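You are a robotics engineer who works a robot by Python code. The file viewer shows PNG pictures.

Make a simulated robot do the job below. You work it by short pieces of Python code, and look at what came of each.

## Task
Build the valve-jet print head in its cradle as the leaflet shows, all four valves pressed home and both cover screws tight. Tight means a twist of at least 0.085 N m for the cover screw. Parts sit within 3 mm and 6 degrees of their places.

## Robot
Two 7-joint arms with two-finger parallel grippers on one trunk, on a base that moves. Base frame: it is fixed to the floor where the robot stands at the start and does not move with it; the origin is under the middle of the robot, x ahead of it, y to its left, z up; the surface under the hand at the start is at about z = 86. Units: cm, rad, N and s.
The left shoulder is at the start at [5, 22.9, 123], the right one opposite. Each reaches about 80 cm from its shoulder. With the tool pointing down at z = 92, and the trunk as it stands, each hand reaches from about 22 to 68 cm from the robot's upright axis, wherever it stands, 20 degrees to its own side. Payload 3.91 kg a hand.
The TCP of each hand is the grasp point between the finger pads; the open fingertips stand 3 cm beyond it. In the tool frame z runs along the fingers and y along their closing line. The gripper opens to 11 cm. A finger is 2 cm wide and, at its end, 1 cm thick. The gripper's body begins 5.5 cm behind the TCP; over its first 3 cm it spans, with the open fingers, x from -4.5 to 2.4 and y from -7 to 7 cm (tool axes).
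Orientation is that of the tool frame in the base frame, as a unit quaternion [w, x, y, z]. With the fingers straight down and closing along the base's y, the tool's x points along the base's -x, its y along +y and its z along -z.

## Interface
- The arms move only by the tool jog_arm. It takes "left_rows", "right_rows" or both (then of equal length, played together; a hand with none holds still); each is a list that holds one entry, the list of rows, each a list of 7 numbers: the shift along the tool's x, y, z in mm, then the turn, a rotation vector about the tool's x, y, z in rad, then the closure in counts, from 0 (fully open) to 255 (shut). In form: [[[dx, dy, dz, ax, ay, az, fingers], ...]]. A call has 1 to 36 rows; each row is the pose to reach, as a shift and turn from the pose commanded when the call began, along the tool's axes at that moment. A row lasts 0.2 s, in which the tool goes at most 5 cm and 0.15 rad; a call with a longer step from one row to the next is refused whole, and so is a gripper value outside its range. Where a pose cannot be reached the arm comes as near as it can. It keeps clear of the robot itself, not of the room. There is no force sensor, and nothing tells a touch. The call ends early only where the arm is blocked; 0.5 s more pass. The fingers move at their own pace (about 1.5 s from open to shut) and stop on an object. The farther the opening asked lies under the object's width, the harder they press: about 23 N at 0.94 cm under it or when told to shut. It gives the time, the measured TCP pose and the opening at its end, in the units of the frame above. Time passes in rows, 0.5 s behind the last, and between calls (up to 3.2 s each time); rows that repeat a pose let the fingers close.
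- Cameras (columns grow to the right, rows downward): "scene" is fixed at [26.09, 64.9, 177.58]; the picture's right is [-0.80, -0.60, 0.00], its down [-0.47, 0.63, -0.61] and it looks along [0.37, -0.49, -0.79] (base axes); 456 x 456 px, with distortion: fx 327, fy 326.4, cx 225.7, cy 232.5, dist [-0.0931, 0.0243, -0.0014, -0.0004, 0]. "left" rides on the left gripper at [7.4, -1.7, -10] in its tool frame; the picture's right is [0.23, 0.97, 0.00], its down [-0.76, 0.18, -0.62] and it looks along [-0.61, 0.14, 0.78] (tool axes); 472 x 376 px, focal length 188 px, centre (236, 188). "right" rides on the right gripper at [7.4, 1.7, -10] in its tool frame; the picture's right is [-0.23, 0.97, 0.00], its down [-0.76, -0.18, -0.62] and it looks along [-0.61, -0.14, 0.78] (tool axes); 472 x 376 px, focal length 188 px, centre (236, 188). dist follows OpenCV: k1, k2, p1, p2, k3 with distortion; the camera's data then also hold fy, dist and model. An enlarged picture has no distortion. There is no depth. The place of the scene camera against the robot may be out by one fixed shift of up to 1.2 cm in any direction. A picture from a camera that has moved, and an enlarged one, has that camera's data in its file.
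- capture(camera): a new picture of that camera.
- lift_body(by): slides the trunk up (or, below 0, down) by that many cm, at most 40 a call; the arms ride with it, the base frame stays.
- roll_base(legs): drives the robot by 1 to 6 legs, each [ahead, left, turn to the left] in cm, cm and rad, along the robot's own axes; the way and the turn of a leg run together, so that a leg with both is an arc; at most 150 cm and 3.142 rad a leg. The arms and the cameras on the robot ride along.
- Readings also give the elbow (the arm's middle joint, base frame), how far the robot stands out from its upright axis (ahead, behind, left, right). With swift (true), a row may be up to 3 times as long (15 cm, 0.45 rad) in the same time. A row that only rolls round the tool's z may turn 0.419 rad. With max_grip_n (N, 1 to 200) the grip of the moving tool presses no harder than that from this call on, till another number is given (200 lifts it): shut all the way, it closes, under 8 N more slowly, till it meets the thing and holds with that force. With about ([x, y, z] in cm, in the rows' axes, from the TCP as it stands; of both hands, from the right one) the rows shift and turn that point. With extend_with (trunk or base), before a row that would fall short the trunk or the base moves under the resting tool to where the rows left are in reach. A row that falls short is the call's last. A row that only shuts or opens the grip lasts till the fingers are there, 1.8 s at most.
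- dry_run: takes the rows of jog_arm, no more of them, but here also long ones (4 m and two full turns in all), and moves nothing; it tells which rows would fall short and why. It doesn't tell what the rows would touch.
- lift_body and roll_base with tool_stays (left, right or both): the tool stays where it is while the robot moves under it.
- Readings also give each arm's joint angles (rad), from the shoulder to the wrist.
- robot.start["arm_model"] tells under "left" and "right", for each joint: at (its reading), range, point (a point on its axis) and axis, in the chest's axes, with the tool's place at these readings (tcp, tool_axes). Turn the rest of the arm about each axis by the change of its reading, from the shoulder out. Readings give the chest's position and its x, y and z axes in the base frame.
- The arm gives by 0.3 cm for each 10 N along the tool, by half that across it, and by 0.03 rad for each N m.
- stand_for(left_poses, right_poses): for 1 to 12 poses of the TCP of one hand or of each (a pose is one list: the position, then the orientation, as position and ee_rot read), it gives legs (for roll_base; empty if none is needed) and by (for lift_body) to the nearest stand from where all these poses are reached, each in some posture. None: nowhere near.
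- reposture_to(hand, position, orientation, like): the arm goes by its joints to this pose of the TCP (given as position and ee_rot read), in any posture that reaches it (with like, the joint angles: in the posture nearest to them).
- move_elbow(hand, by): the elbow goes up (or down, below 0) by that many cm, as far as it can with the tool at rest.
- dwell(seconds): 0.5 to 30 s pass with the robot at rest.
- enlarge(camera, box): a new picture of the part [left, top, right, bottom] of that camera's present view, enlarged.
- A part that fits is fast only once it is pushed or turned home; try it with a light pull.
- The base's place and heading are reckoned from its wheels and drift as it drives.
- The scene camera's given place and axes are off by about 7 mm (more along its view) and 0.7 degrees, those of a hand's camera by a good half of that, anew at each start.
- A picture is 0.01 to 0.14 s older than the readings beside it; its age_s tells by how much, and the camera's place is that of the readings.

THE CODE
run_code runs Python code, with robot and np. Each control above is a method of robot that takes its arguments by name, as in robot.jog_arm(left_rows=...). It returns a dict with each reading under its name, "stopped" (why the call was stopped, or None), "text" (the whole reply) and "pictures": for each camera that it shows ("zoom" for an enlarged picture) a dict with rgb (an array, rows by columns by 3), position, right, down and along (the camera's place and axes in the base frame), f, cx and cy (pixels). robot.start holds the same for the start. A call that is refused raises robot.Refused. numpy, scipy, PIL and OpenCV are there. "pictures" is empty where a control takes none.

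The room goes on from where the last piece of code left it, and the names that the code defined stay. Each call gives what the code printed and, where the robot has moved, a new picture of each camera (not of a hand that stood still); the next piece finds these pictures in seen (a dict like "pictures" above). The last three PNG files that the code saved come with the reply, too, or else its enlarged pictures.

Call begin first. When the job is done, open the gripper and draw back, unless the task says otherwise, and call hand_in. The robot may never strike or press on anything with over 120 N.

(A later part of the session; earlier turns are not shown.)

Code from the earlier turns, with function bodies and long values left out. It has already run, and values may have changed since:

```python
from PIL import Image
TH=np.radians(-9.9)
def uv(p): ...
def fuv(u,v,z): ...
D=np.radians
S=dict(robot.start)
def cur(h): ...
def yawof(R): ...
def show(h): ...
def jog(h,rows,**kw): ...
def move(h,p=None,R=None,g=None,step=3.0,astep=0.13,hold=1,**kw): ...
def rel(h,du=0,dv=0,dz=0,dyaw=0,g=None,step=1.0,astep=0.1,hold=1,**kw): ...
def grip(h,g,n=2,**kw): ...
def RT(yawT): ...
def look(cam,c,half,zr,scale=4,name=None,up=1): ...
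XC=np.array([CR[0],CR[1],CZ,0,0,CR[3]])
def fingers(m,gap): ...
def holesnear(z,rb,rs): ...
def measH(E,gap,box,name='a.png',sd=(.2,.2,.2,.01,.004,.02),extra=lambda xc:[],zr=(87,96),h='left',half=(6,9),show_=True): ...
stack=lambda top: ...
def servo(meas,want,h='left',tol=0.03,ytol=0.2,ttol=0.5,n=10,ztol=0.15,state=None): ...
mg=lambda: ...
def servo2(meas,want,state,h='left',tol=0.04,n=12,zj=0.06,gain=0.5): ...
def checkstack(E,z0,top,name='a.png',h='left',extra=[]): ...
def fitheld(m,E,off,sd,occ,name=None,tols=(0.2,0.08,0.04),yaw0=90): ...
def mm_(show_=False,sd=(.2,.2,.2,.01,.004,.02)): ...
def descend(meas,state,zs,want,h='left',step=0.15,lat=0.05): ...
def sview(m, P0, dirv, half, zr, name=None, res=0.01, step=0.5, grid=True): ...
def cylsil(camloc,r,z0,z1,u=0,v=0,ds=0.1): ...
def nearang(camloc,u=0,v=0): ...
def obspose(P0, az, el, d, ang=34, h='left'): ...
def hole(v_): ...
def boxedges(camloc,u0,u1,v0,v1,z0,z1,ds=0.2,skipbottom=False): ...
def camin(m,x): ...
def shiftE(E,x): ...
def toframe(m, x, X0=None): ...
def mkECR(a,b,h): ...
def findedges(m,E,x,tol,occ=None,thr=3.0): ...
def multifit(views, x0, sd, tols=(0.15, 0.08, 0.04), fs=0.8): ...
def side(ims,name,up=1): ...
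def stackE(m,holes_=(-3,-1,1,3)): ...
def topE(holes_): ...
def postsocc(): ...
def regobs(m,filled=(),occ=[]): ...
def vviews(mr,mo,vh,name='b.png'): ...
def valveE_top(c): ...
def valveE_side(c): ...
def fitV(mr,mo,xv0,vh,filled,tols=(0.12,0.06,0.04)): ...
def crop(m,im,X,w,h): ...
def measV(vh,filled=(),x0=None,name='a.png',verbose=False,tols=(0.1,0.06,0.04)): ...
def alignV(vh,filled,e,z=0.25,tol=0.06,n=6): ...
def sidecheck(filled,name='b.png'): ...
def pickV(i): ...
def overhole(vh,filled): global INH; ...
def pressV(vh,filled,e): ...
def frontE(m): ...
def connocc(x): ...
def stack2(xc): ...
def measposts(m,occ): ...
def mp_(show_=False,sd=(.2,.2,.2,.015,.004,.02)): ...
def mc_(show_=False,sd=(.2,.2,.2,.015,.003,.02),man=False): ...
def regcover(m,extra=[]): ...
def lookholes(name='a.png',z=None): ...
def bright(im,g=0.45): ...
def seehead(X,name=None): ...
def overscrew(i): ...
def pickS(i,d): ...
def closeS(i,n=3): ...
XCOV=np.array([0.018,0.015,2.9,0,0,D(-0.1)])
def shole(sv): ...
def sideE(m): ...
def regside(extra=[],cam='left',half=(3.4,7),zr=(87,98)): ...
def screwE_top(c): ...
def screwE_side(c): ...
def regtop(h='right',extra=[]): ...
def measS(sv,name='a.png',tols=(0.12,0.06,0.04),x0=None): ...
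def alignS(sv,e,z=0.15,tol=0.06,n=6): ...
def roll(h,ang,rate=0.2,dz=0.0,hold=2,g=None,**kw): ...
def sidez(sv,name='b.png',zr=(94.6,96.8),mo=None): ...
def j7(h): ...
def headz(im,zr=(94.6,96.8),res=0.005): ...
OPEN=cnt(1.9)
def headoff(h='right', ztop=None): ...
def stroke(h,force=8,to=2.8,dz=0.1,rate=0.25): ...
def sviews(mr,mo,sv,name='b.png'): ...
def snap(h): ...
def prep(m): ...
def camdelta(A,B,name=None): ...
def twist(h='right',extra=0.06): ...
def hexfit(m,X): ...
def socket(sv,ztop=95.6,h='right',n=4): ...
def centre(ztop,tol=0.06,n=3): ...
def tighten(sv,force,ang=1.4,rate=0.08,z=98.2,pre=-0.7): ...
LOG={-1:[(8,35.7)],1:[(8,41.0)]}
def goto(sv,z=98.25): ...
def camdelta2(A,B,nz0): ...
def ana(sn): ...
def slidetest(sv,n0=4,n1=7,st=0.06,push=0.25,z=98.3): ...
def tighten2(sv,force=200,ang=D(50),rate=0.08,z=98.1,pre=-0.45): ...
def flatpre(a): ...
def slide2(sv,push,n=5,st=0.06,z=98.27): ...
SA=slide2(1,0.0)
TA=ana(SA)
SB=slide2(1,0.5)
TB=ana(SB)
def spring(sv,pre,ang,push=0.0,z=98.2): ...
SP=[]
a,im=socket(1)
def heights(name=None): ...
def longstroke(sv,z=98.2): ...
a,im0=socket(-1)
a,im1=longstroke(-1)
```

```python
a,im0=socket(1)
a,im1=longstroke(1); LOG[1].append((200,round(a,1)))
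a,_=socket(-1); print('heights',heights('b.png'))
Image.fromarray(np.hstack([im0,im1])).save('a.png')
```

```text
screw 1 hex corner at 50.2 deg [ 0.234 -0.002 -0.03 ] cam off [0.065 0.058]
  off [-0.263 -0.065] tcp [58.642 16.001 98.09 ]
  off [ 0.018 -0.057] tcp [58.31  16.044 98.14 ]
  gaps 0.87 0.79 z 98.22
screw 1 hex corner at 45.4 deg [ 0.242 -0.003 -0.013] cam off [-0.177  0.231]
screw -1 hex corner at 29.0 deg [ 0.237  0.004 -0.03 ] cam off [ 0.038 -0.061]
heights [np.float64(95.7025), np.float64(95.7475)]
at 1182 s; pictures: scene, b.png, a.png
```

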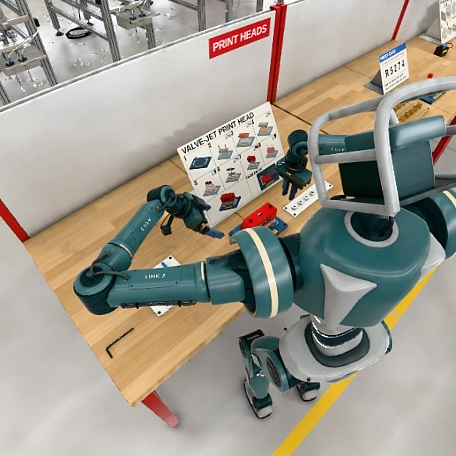

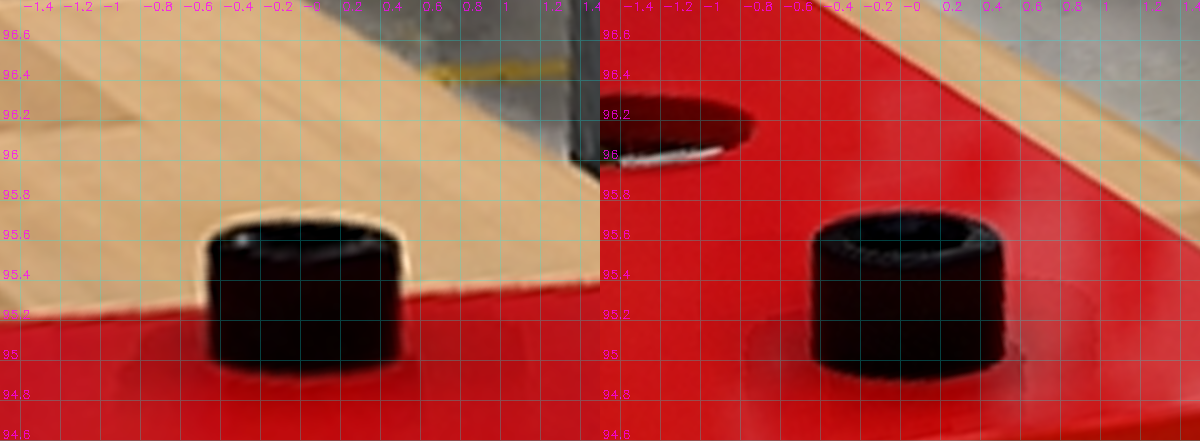

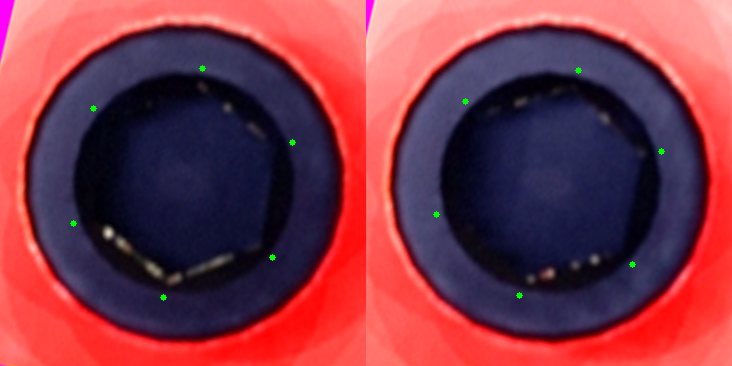

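```python
import io,contextlib
def quiet(f,*a,**k):
    with contextlib.redirect_stdout(io.StringIO()): return f(*a,**k)
def axial(sv,pre,clear=0.2,fmax=1.2):
    quiet(goto,sv,98.25)
    if pre: roll('right',pre,rate=0.25,hold=2)
    # touch the cover with open tips, then rise by 'clear'
    z=uv(cur('right')[0])[2]; dn=z-97.98+0.15
    jog('right',[[0,0,dn*5,0,0,0,OPEN]]+[[0,0,dn*10,0,0,0,OPEN]]*2); T0=snap('right')
    jog('right',[[0,0,-5,0,0,0,OPEN]]*2+[[0,0,-(0.15+clear)*10,0,0,0,OPEN]]*3)
    grip('right',255,n=7,max_grip_n=200); A=snap('right'); c=quiet(camdelta,T0,A)[2]
    print('screw',sv,'pre',pre,'tips above cover %.2f cm'%c,'gap',S['right_finger_gap'])
    cum=0; out=[]
    for d in [0.3]+[0.1]*20:
        jog('right',[[0,0,d*10,0,0,0,255]]*2); cum+=d
        x=quiet(camdelta,A,snap('right')); out.append('%.0fN:%.2fmm'%((cum+x[2])/0.03,-x[2]*10))
        if -x[2]>c-0.03 or cum>=fmax-1e-6: break
    print('   ',' '.join(out))
    jog('right',[[0,0,-10*(cum+x[2])*k/3,0,0,0,255] for k in(1,2,3)]); grip('right',OPEN,n=3); rel('right',0,0,1.4,step=0.7)
axial(-1,0.0); axial(-1,-0.5)
```

```text
screw -1 pre 0.0 tips above cover 0.23 cm gap 0.79
    10N:0.01mm 13N:0.02mm 17N:0.02mm 20N:0.03mm 23N:0.03mm 26N:0.06mm 30N:0.07mm 33N:0.13mm 36N:0.16mm 39N:0.20mm
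screw -1 pre -0.5 tips above cover 0.24 cm gap 0.87
    10N:0.01mm 13N:0.02mm 17N:0.05mm 20N:0.05mm 23N:0.06mm 26N:0.09mm 29N:0.23mm 32N:0.31mm 36N:0.35mm 39N:0.40mm
at 1213 s; pictures: scene, right, 4634_zoom.png, 4635_zoom.png, 4636_zoom.png
```

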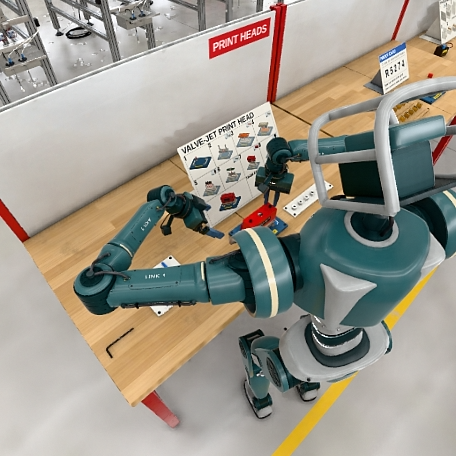

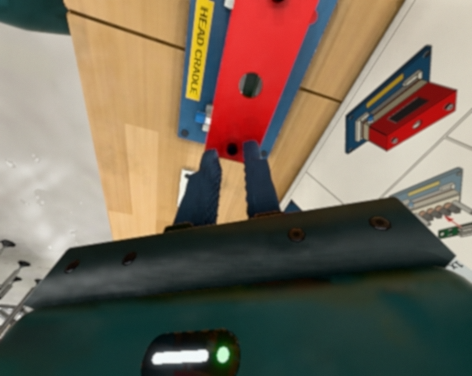

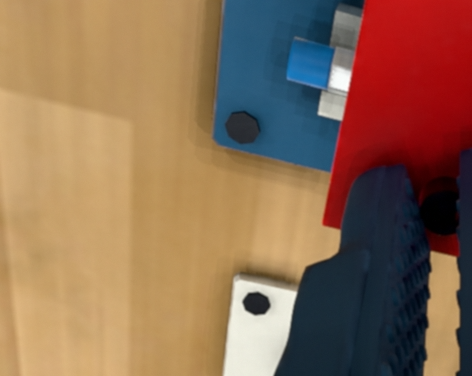

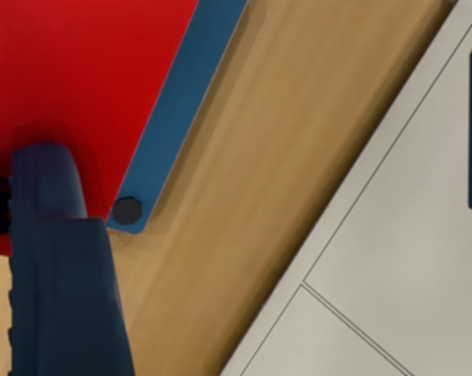

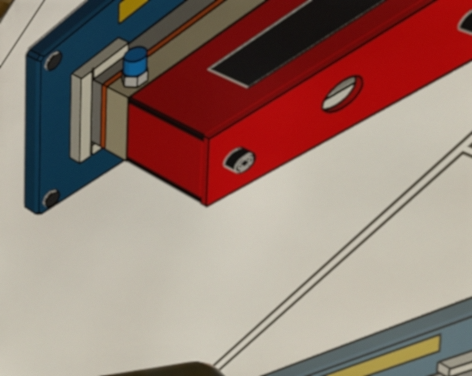

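```python
a1,i1=socket(1); a2,i2=socket(-1)
rel('right',0,-3,6,step=2.0); show('right')
mo=regside(); print('stack pose from side',mo.get('_xo'),'XC',XC)
Image.fromarray(mo['rgb'][::-1,::-1]).save('a.png')
```

```text
screw 1 hex corner at 46.4 deg [ 0.237 -0.002 -0.022] cam off [-0.041  0.1  ]
screw -1 hex corner at 27.3 deg [ 0.236  0.002 -0.032] cam off [0.068 0.042]
right t 1218.0 uvz [ 56.601  -3.014 105.84 ] yawT -89.83 zdir [-0.003  0.005 -1.   ] gap 1.88 q [ 1.543  0.51  -1.395  1.778 -1.555  1.733 -0.752] chest z 120.32
stack pose from side [58.5   11.372 87.039  0.002 -0.    -0.006] XC [58.318 11.311 87.24   0.     0.    -0.001]
at 1218 s; pictures: scene, right, a.png
```

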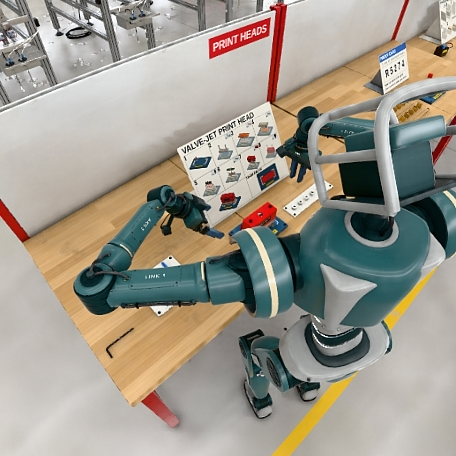

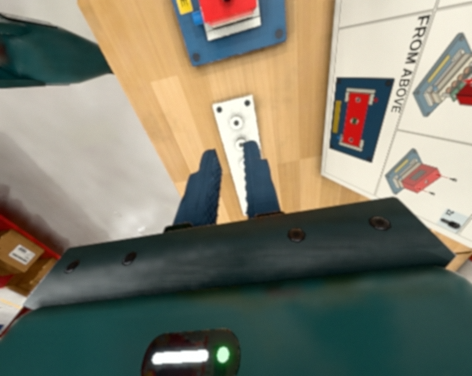

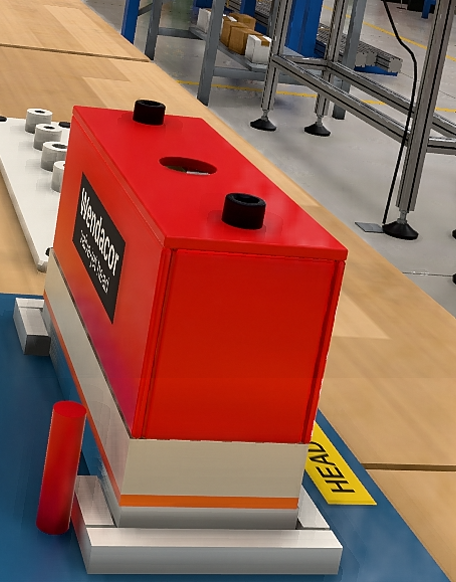

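```python
move('right',fuv(56.4,2.0,104),RT(-90),step=2.0,hold=2)
m=look('right',XC,(6.2,9.2),(87,95),4); xp,xc=regcover(m); print('expected',XCOV)
Image.fromarray(m['rgb']).save('a.png')
```

```text
[(90, 82, 0.24), (51, 51, 0.45)]
cover [0.046 0.114 2.966] deg [-0.04 -0.   -0.2 ]
expected [ 0.018  0.015  2.9    0.     0.    -0.002]
at 1219 s; pictures: scene, right, a.png
```

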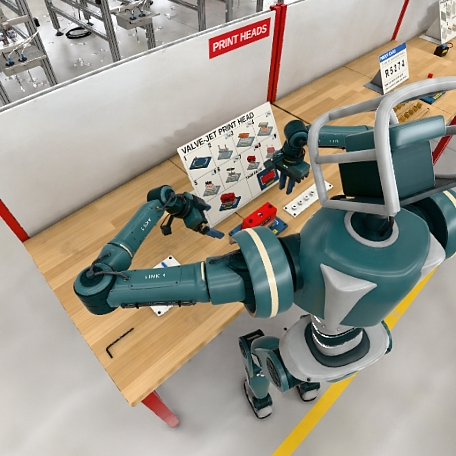

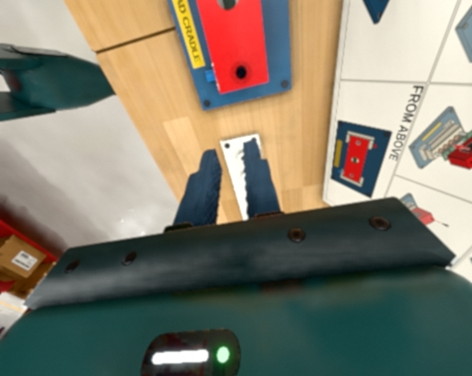

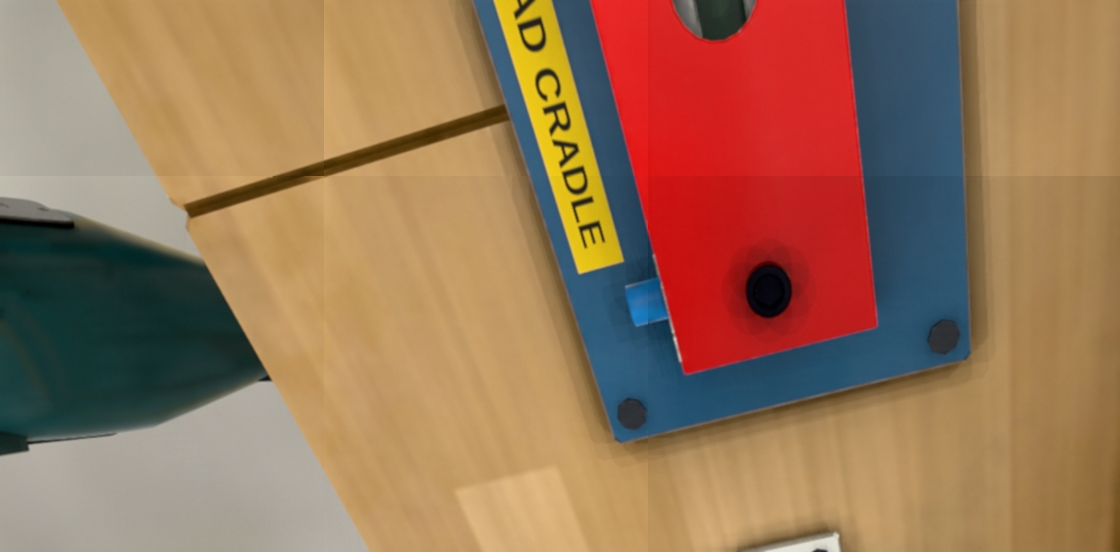

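```python
move('right',fuv(56.4,9.0,104),RT(-90),step=2.0,hold=2)
m=look('right',XC,(6.2,9.2),(87,95),4); xp,xc=regcover(m)
Image.fromarray(m['rgb']).save('a.png')
move('right',fuv(52,-8,110),RT(-90),step=2.5,hold=2); grip('right',0,n=5,max_grip_n=200); show('right')
p=uv(cur('left')[0]); move('left',fuv(p[0]-2,p[1]+7,p[2]+7),RT(250),step=2.0,astep=0.1,hold=2); show('left')
```

```text
[(172, 161, 0.51), (106, 106, 0.39)]
cover [0.036 0.091 2.813] deg [ 0.03 -0.   -0.13]
right t 1225.7 uvz [ 52.193  -7.945 110.04 ] yawT -90.24 zdir [-0.01   0.001 -1.   ] gap 11.02 q [ 1.587  0.7   -1.307  1.897 -1.464  1.833 -0.799] chest z 120.32
left t 1228.2 uvz [ 63.147  34.917 106.93 ] yawT -110.10 zdir [ 0.004  0.001 -1.   ] gap 11.01 q [ 1.412  1.274 -1.176  2.278 -1.449  1.785  2.676] chest z 120.32
at 1228 s; pictures: scene, right, left, a.png
```

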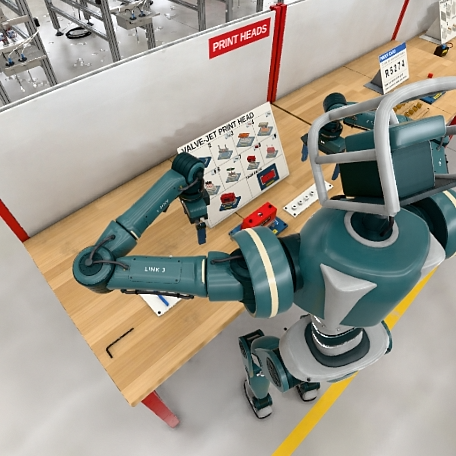

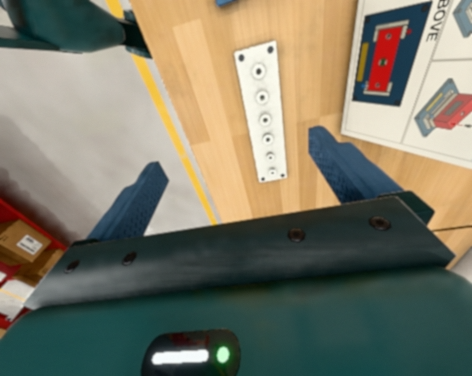

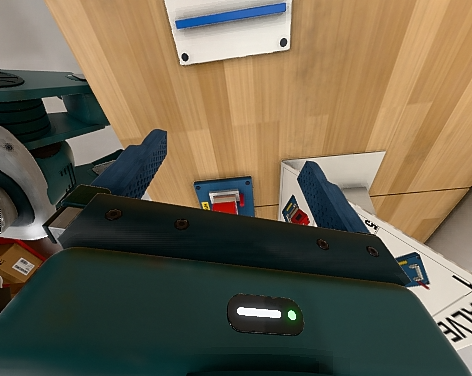

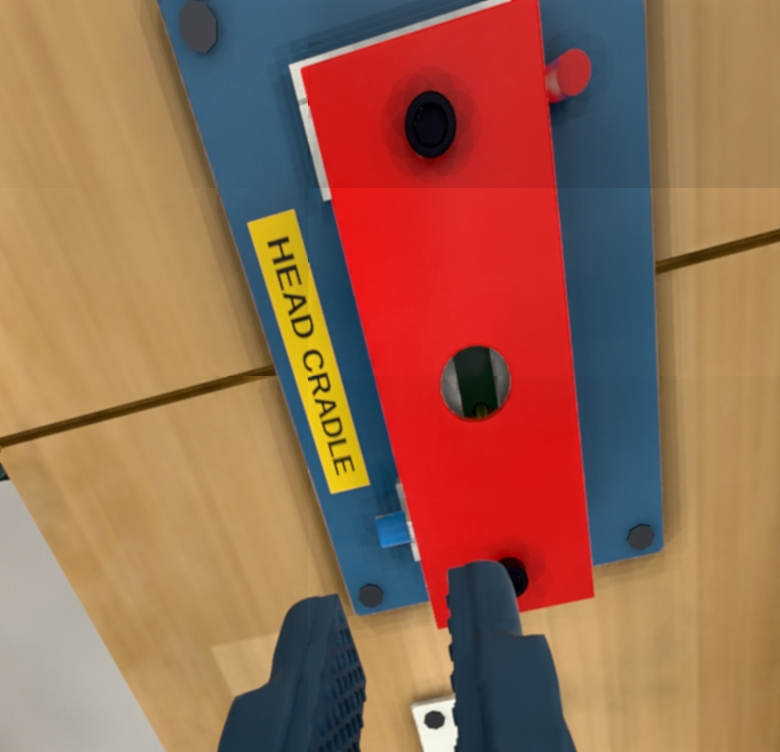

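```python
rel('left',-4,5,4,step=2.0,hold=2); robot.dwell(seconds=2); show('left'); show('right')
z=robot.enlarge(camera='scene',box=[90,90,350,370])['pictures']['zoom']['rgb']; Image.fromarray(z).resize((z.shape[1]*2,z.shape[0]*2),Image.LANCZOS).save('a.png')
z=robot.enlarge(camera='scene',box=[215,170,305,260])['pictures']['zoom']['rgb']; Image.fromarray(z).save('b.png')
```

```text
left t 1229.7 uvz [ 59.069  39.727 111.11 ] yawT -110.10 zdir [ 0.003 -0.    -1.   ] gap 11.01 q [ 1.487  1.473 -1.063  2.403 -1.255  1.859  2.641] chest z 120.32
right t 1229.7 uvz [ 52.195  -7.955 110.03 ] yawT -90.40 zdir [-0.008 -0.001 -1.   ] gap 11.02 q [ 1.587  0.7   -1.307  1.897 -1.464  1.833 -0.799] chest z 120.32
at 1232 s; pictures: scene, left, a.png, b.png
```

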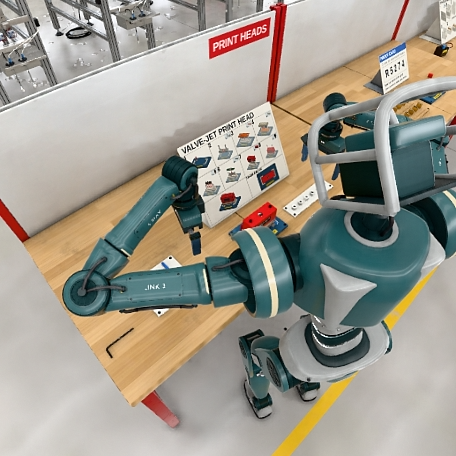

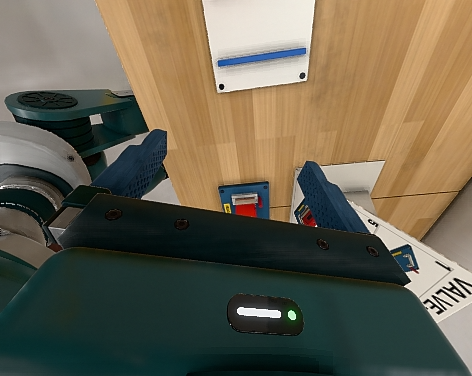

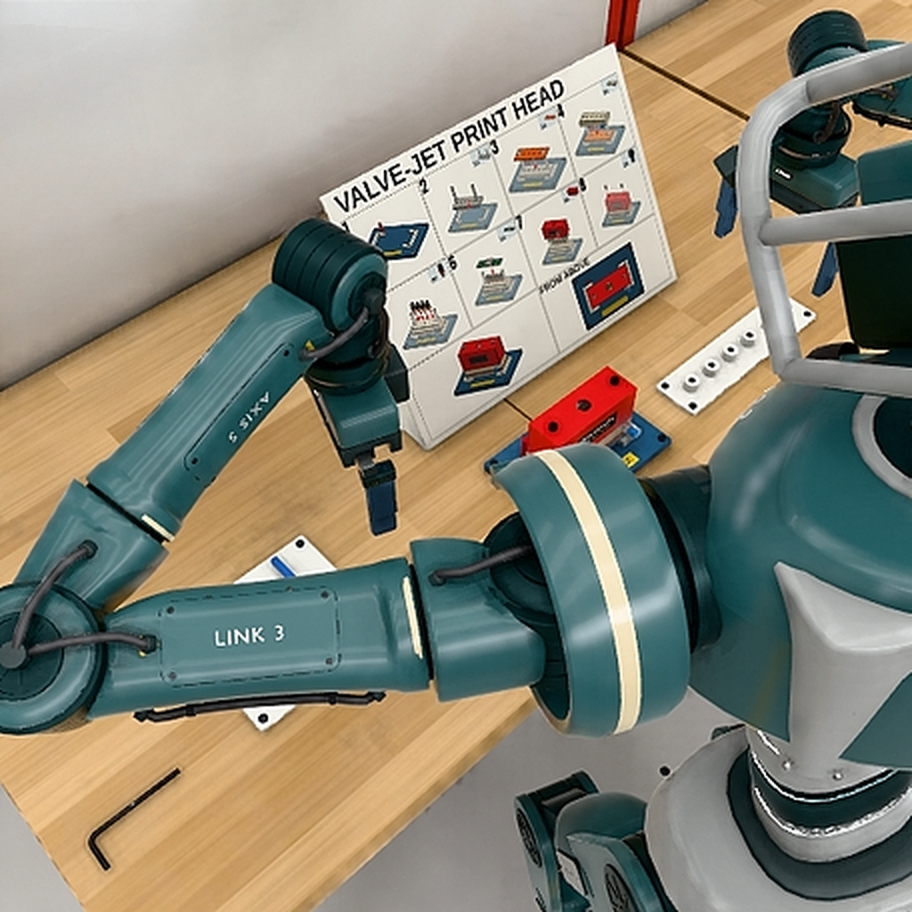

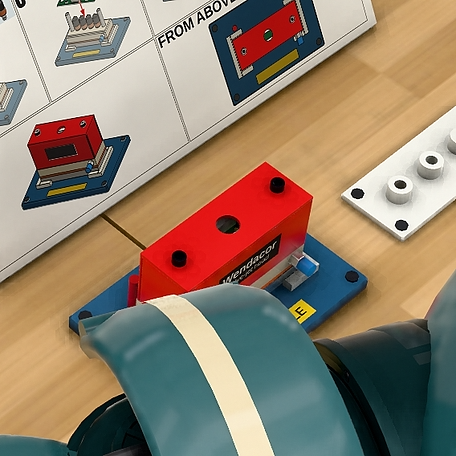

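Request:
hand_in()

```text
Handed in.
```

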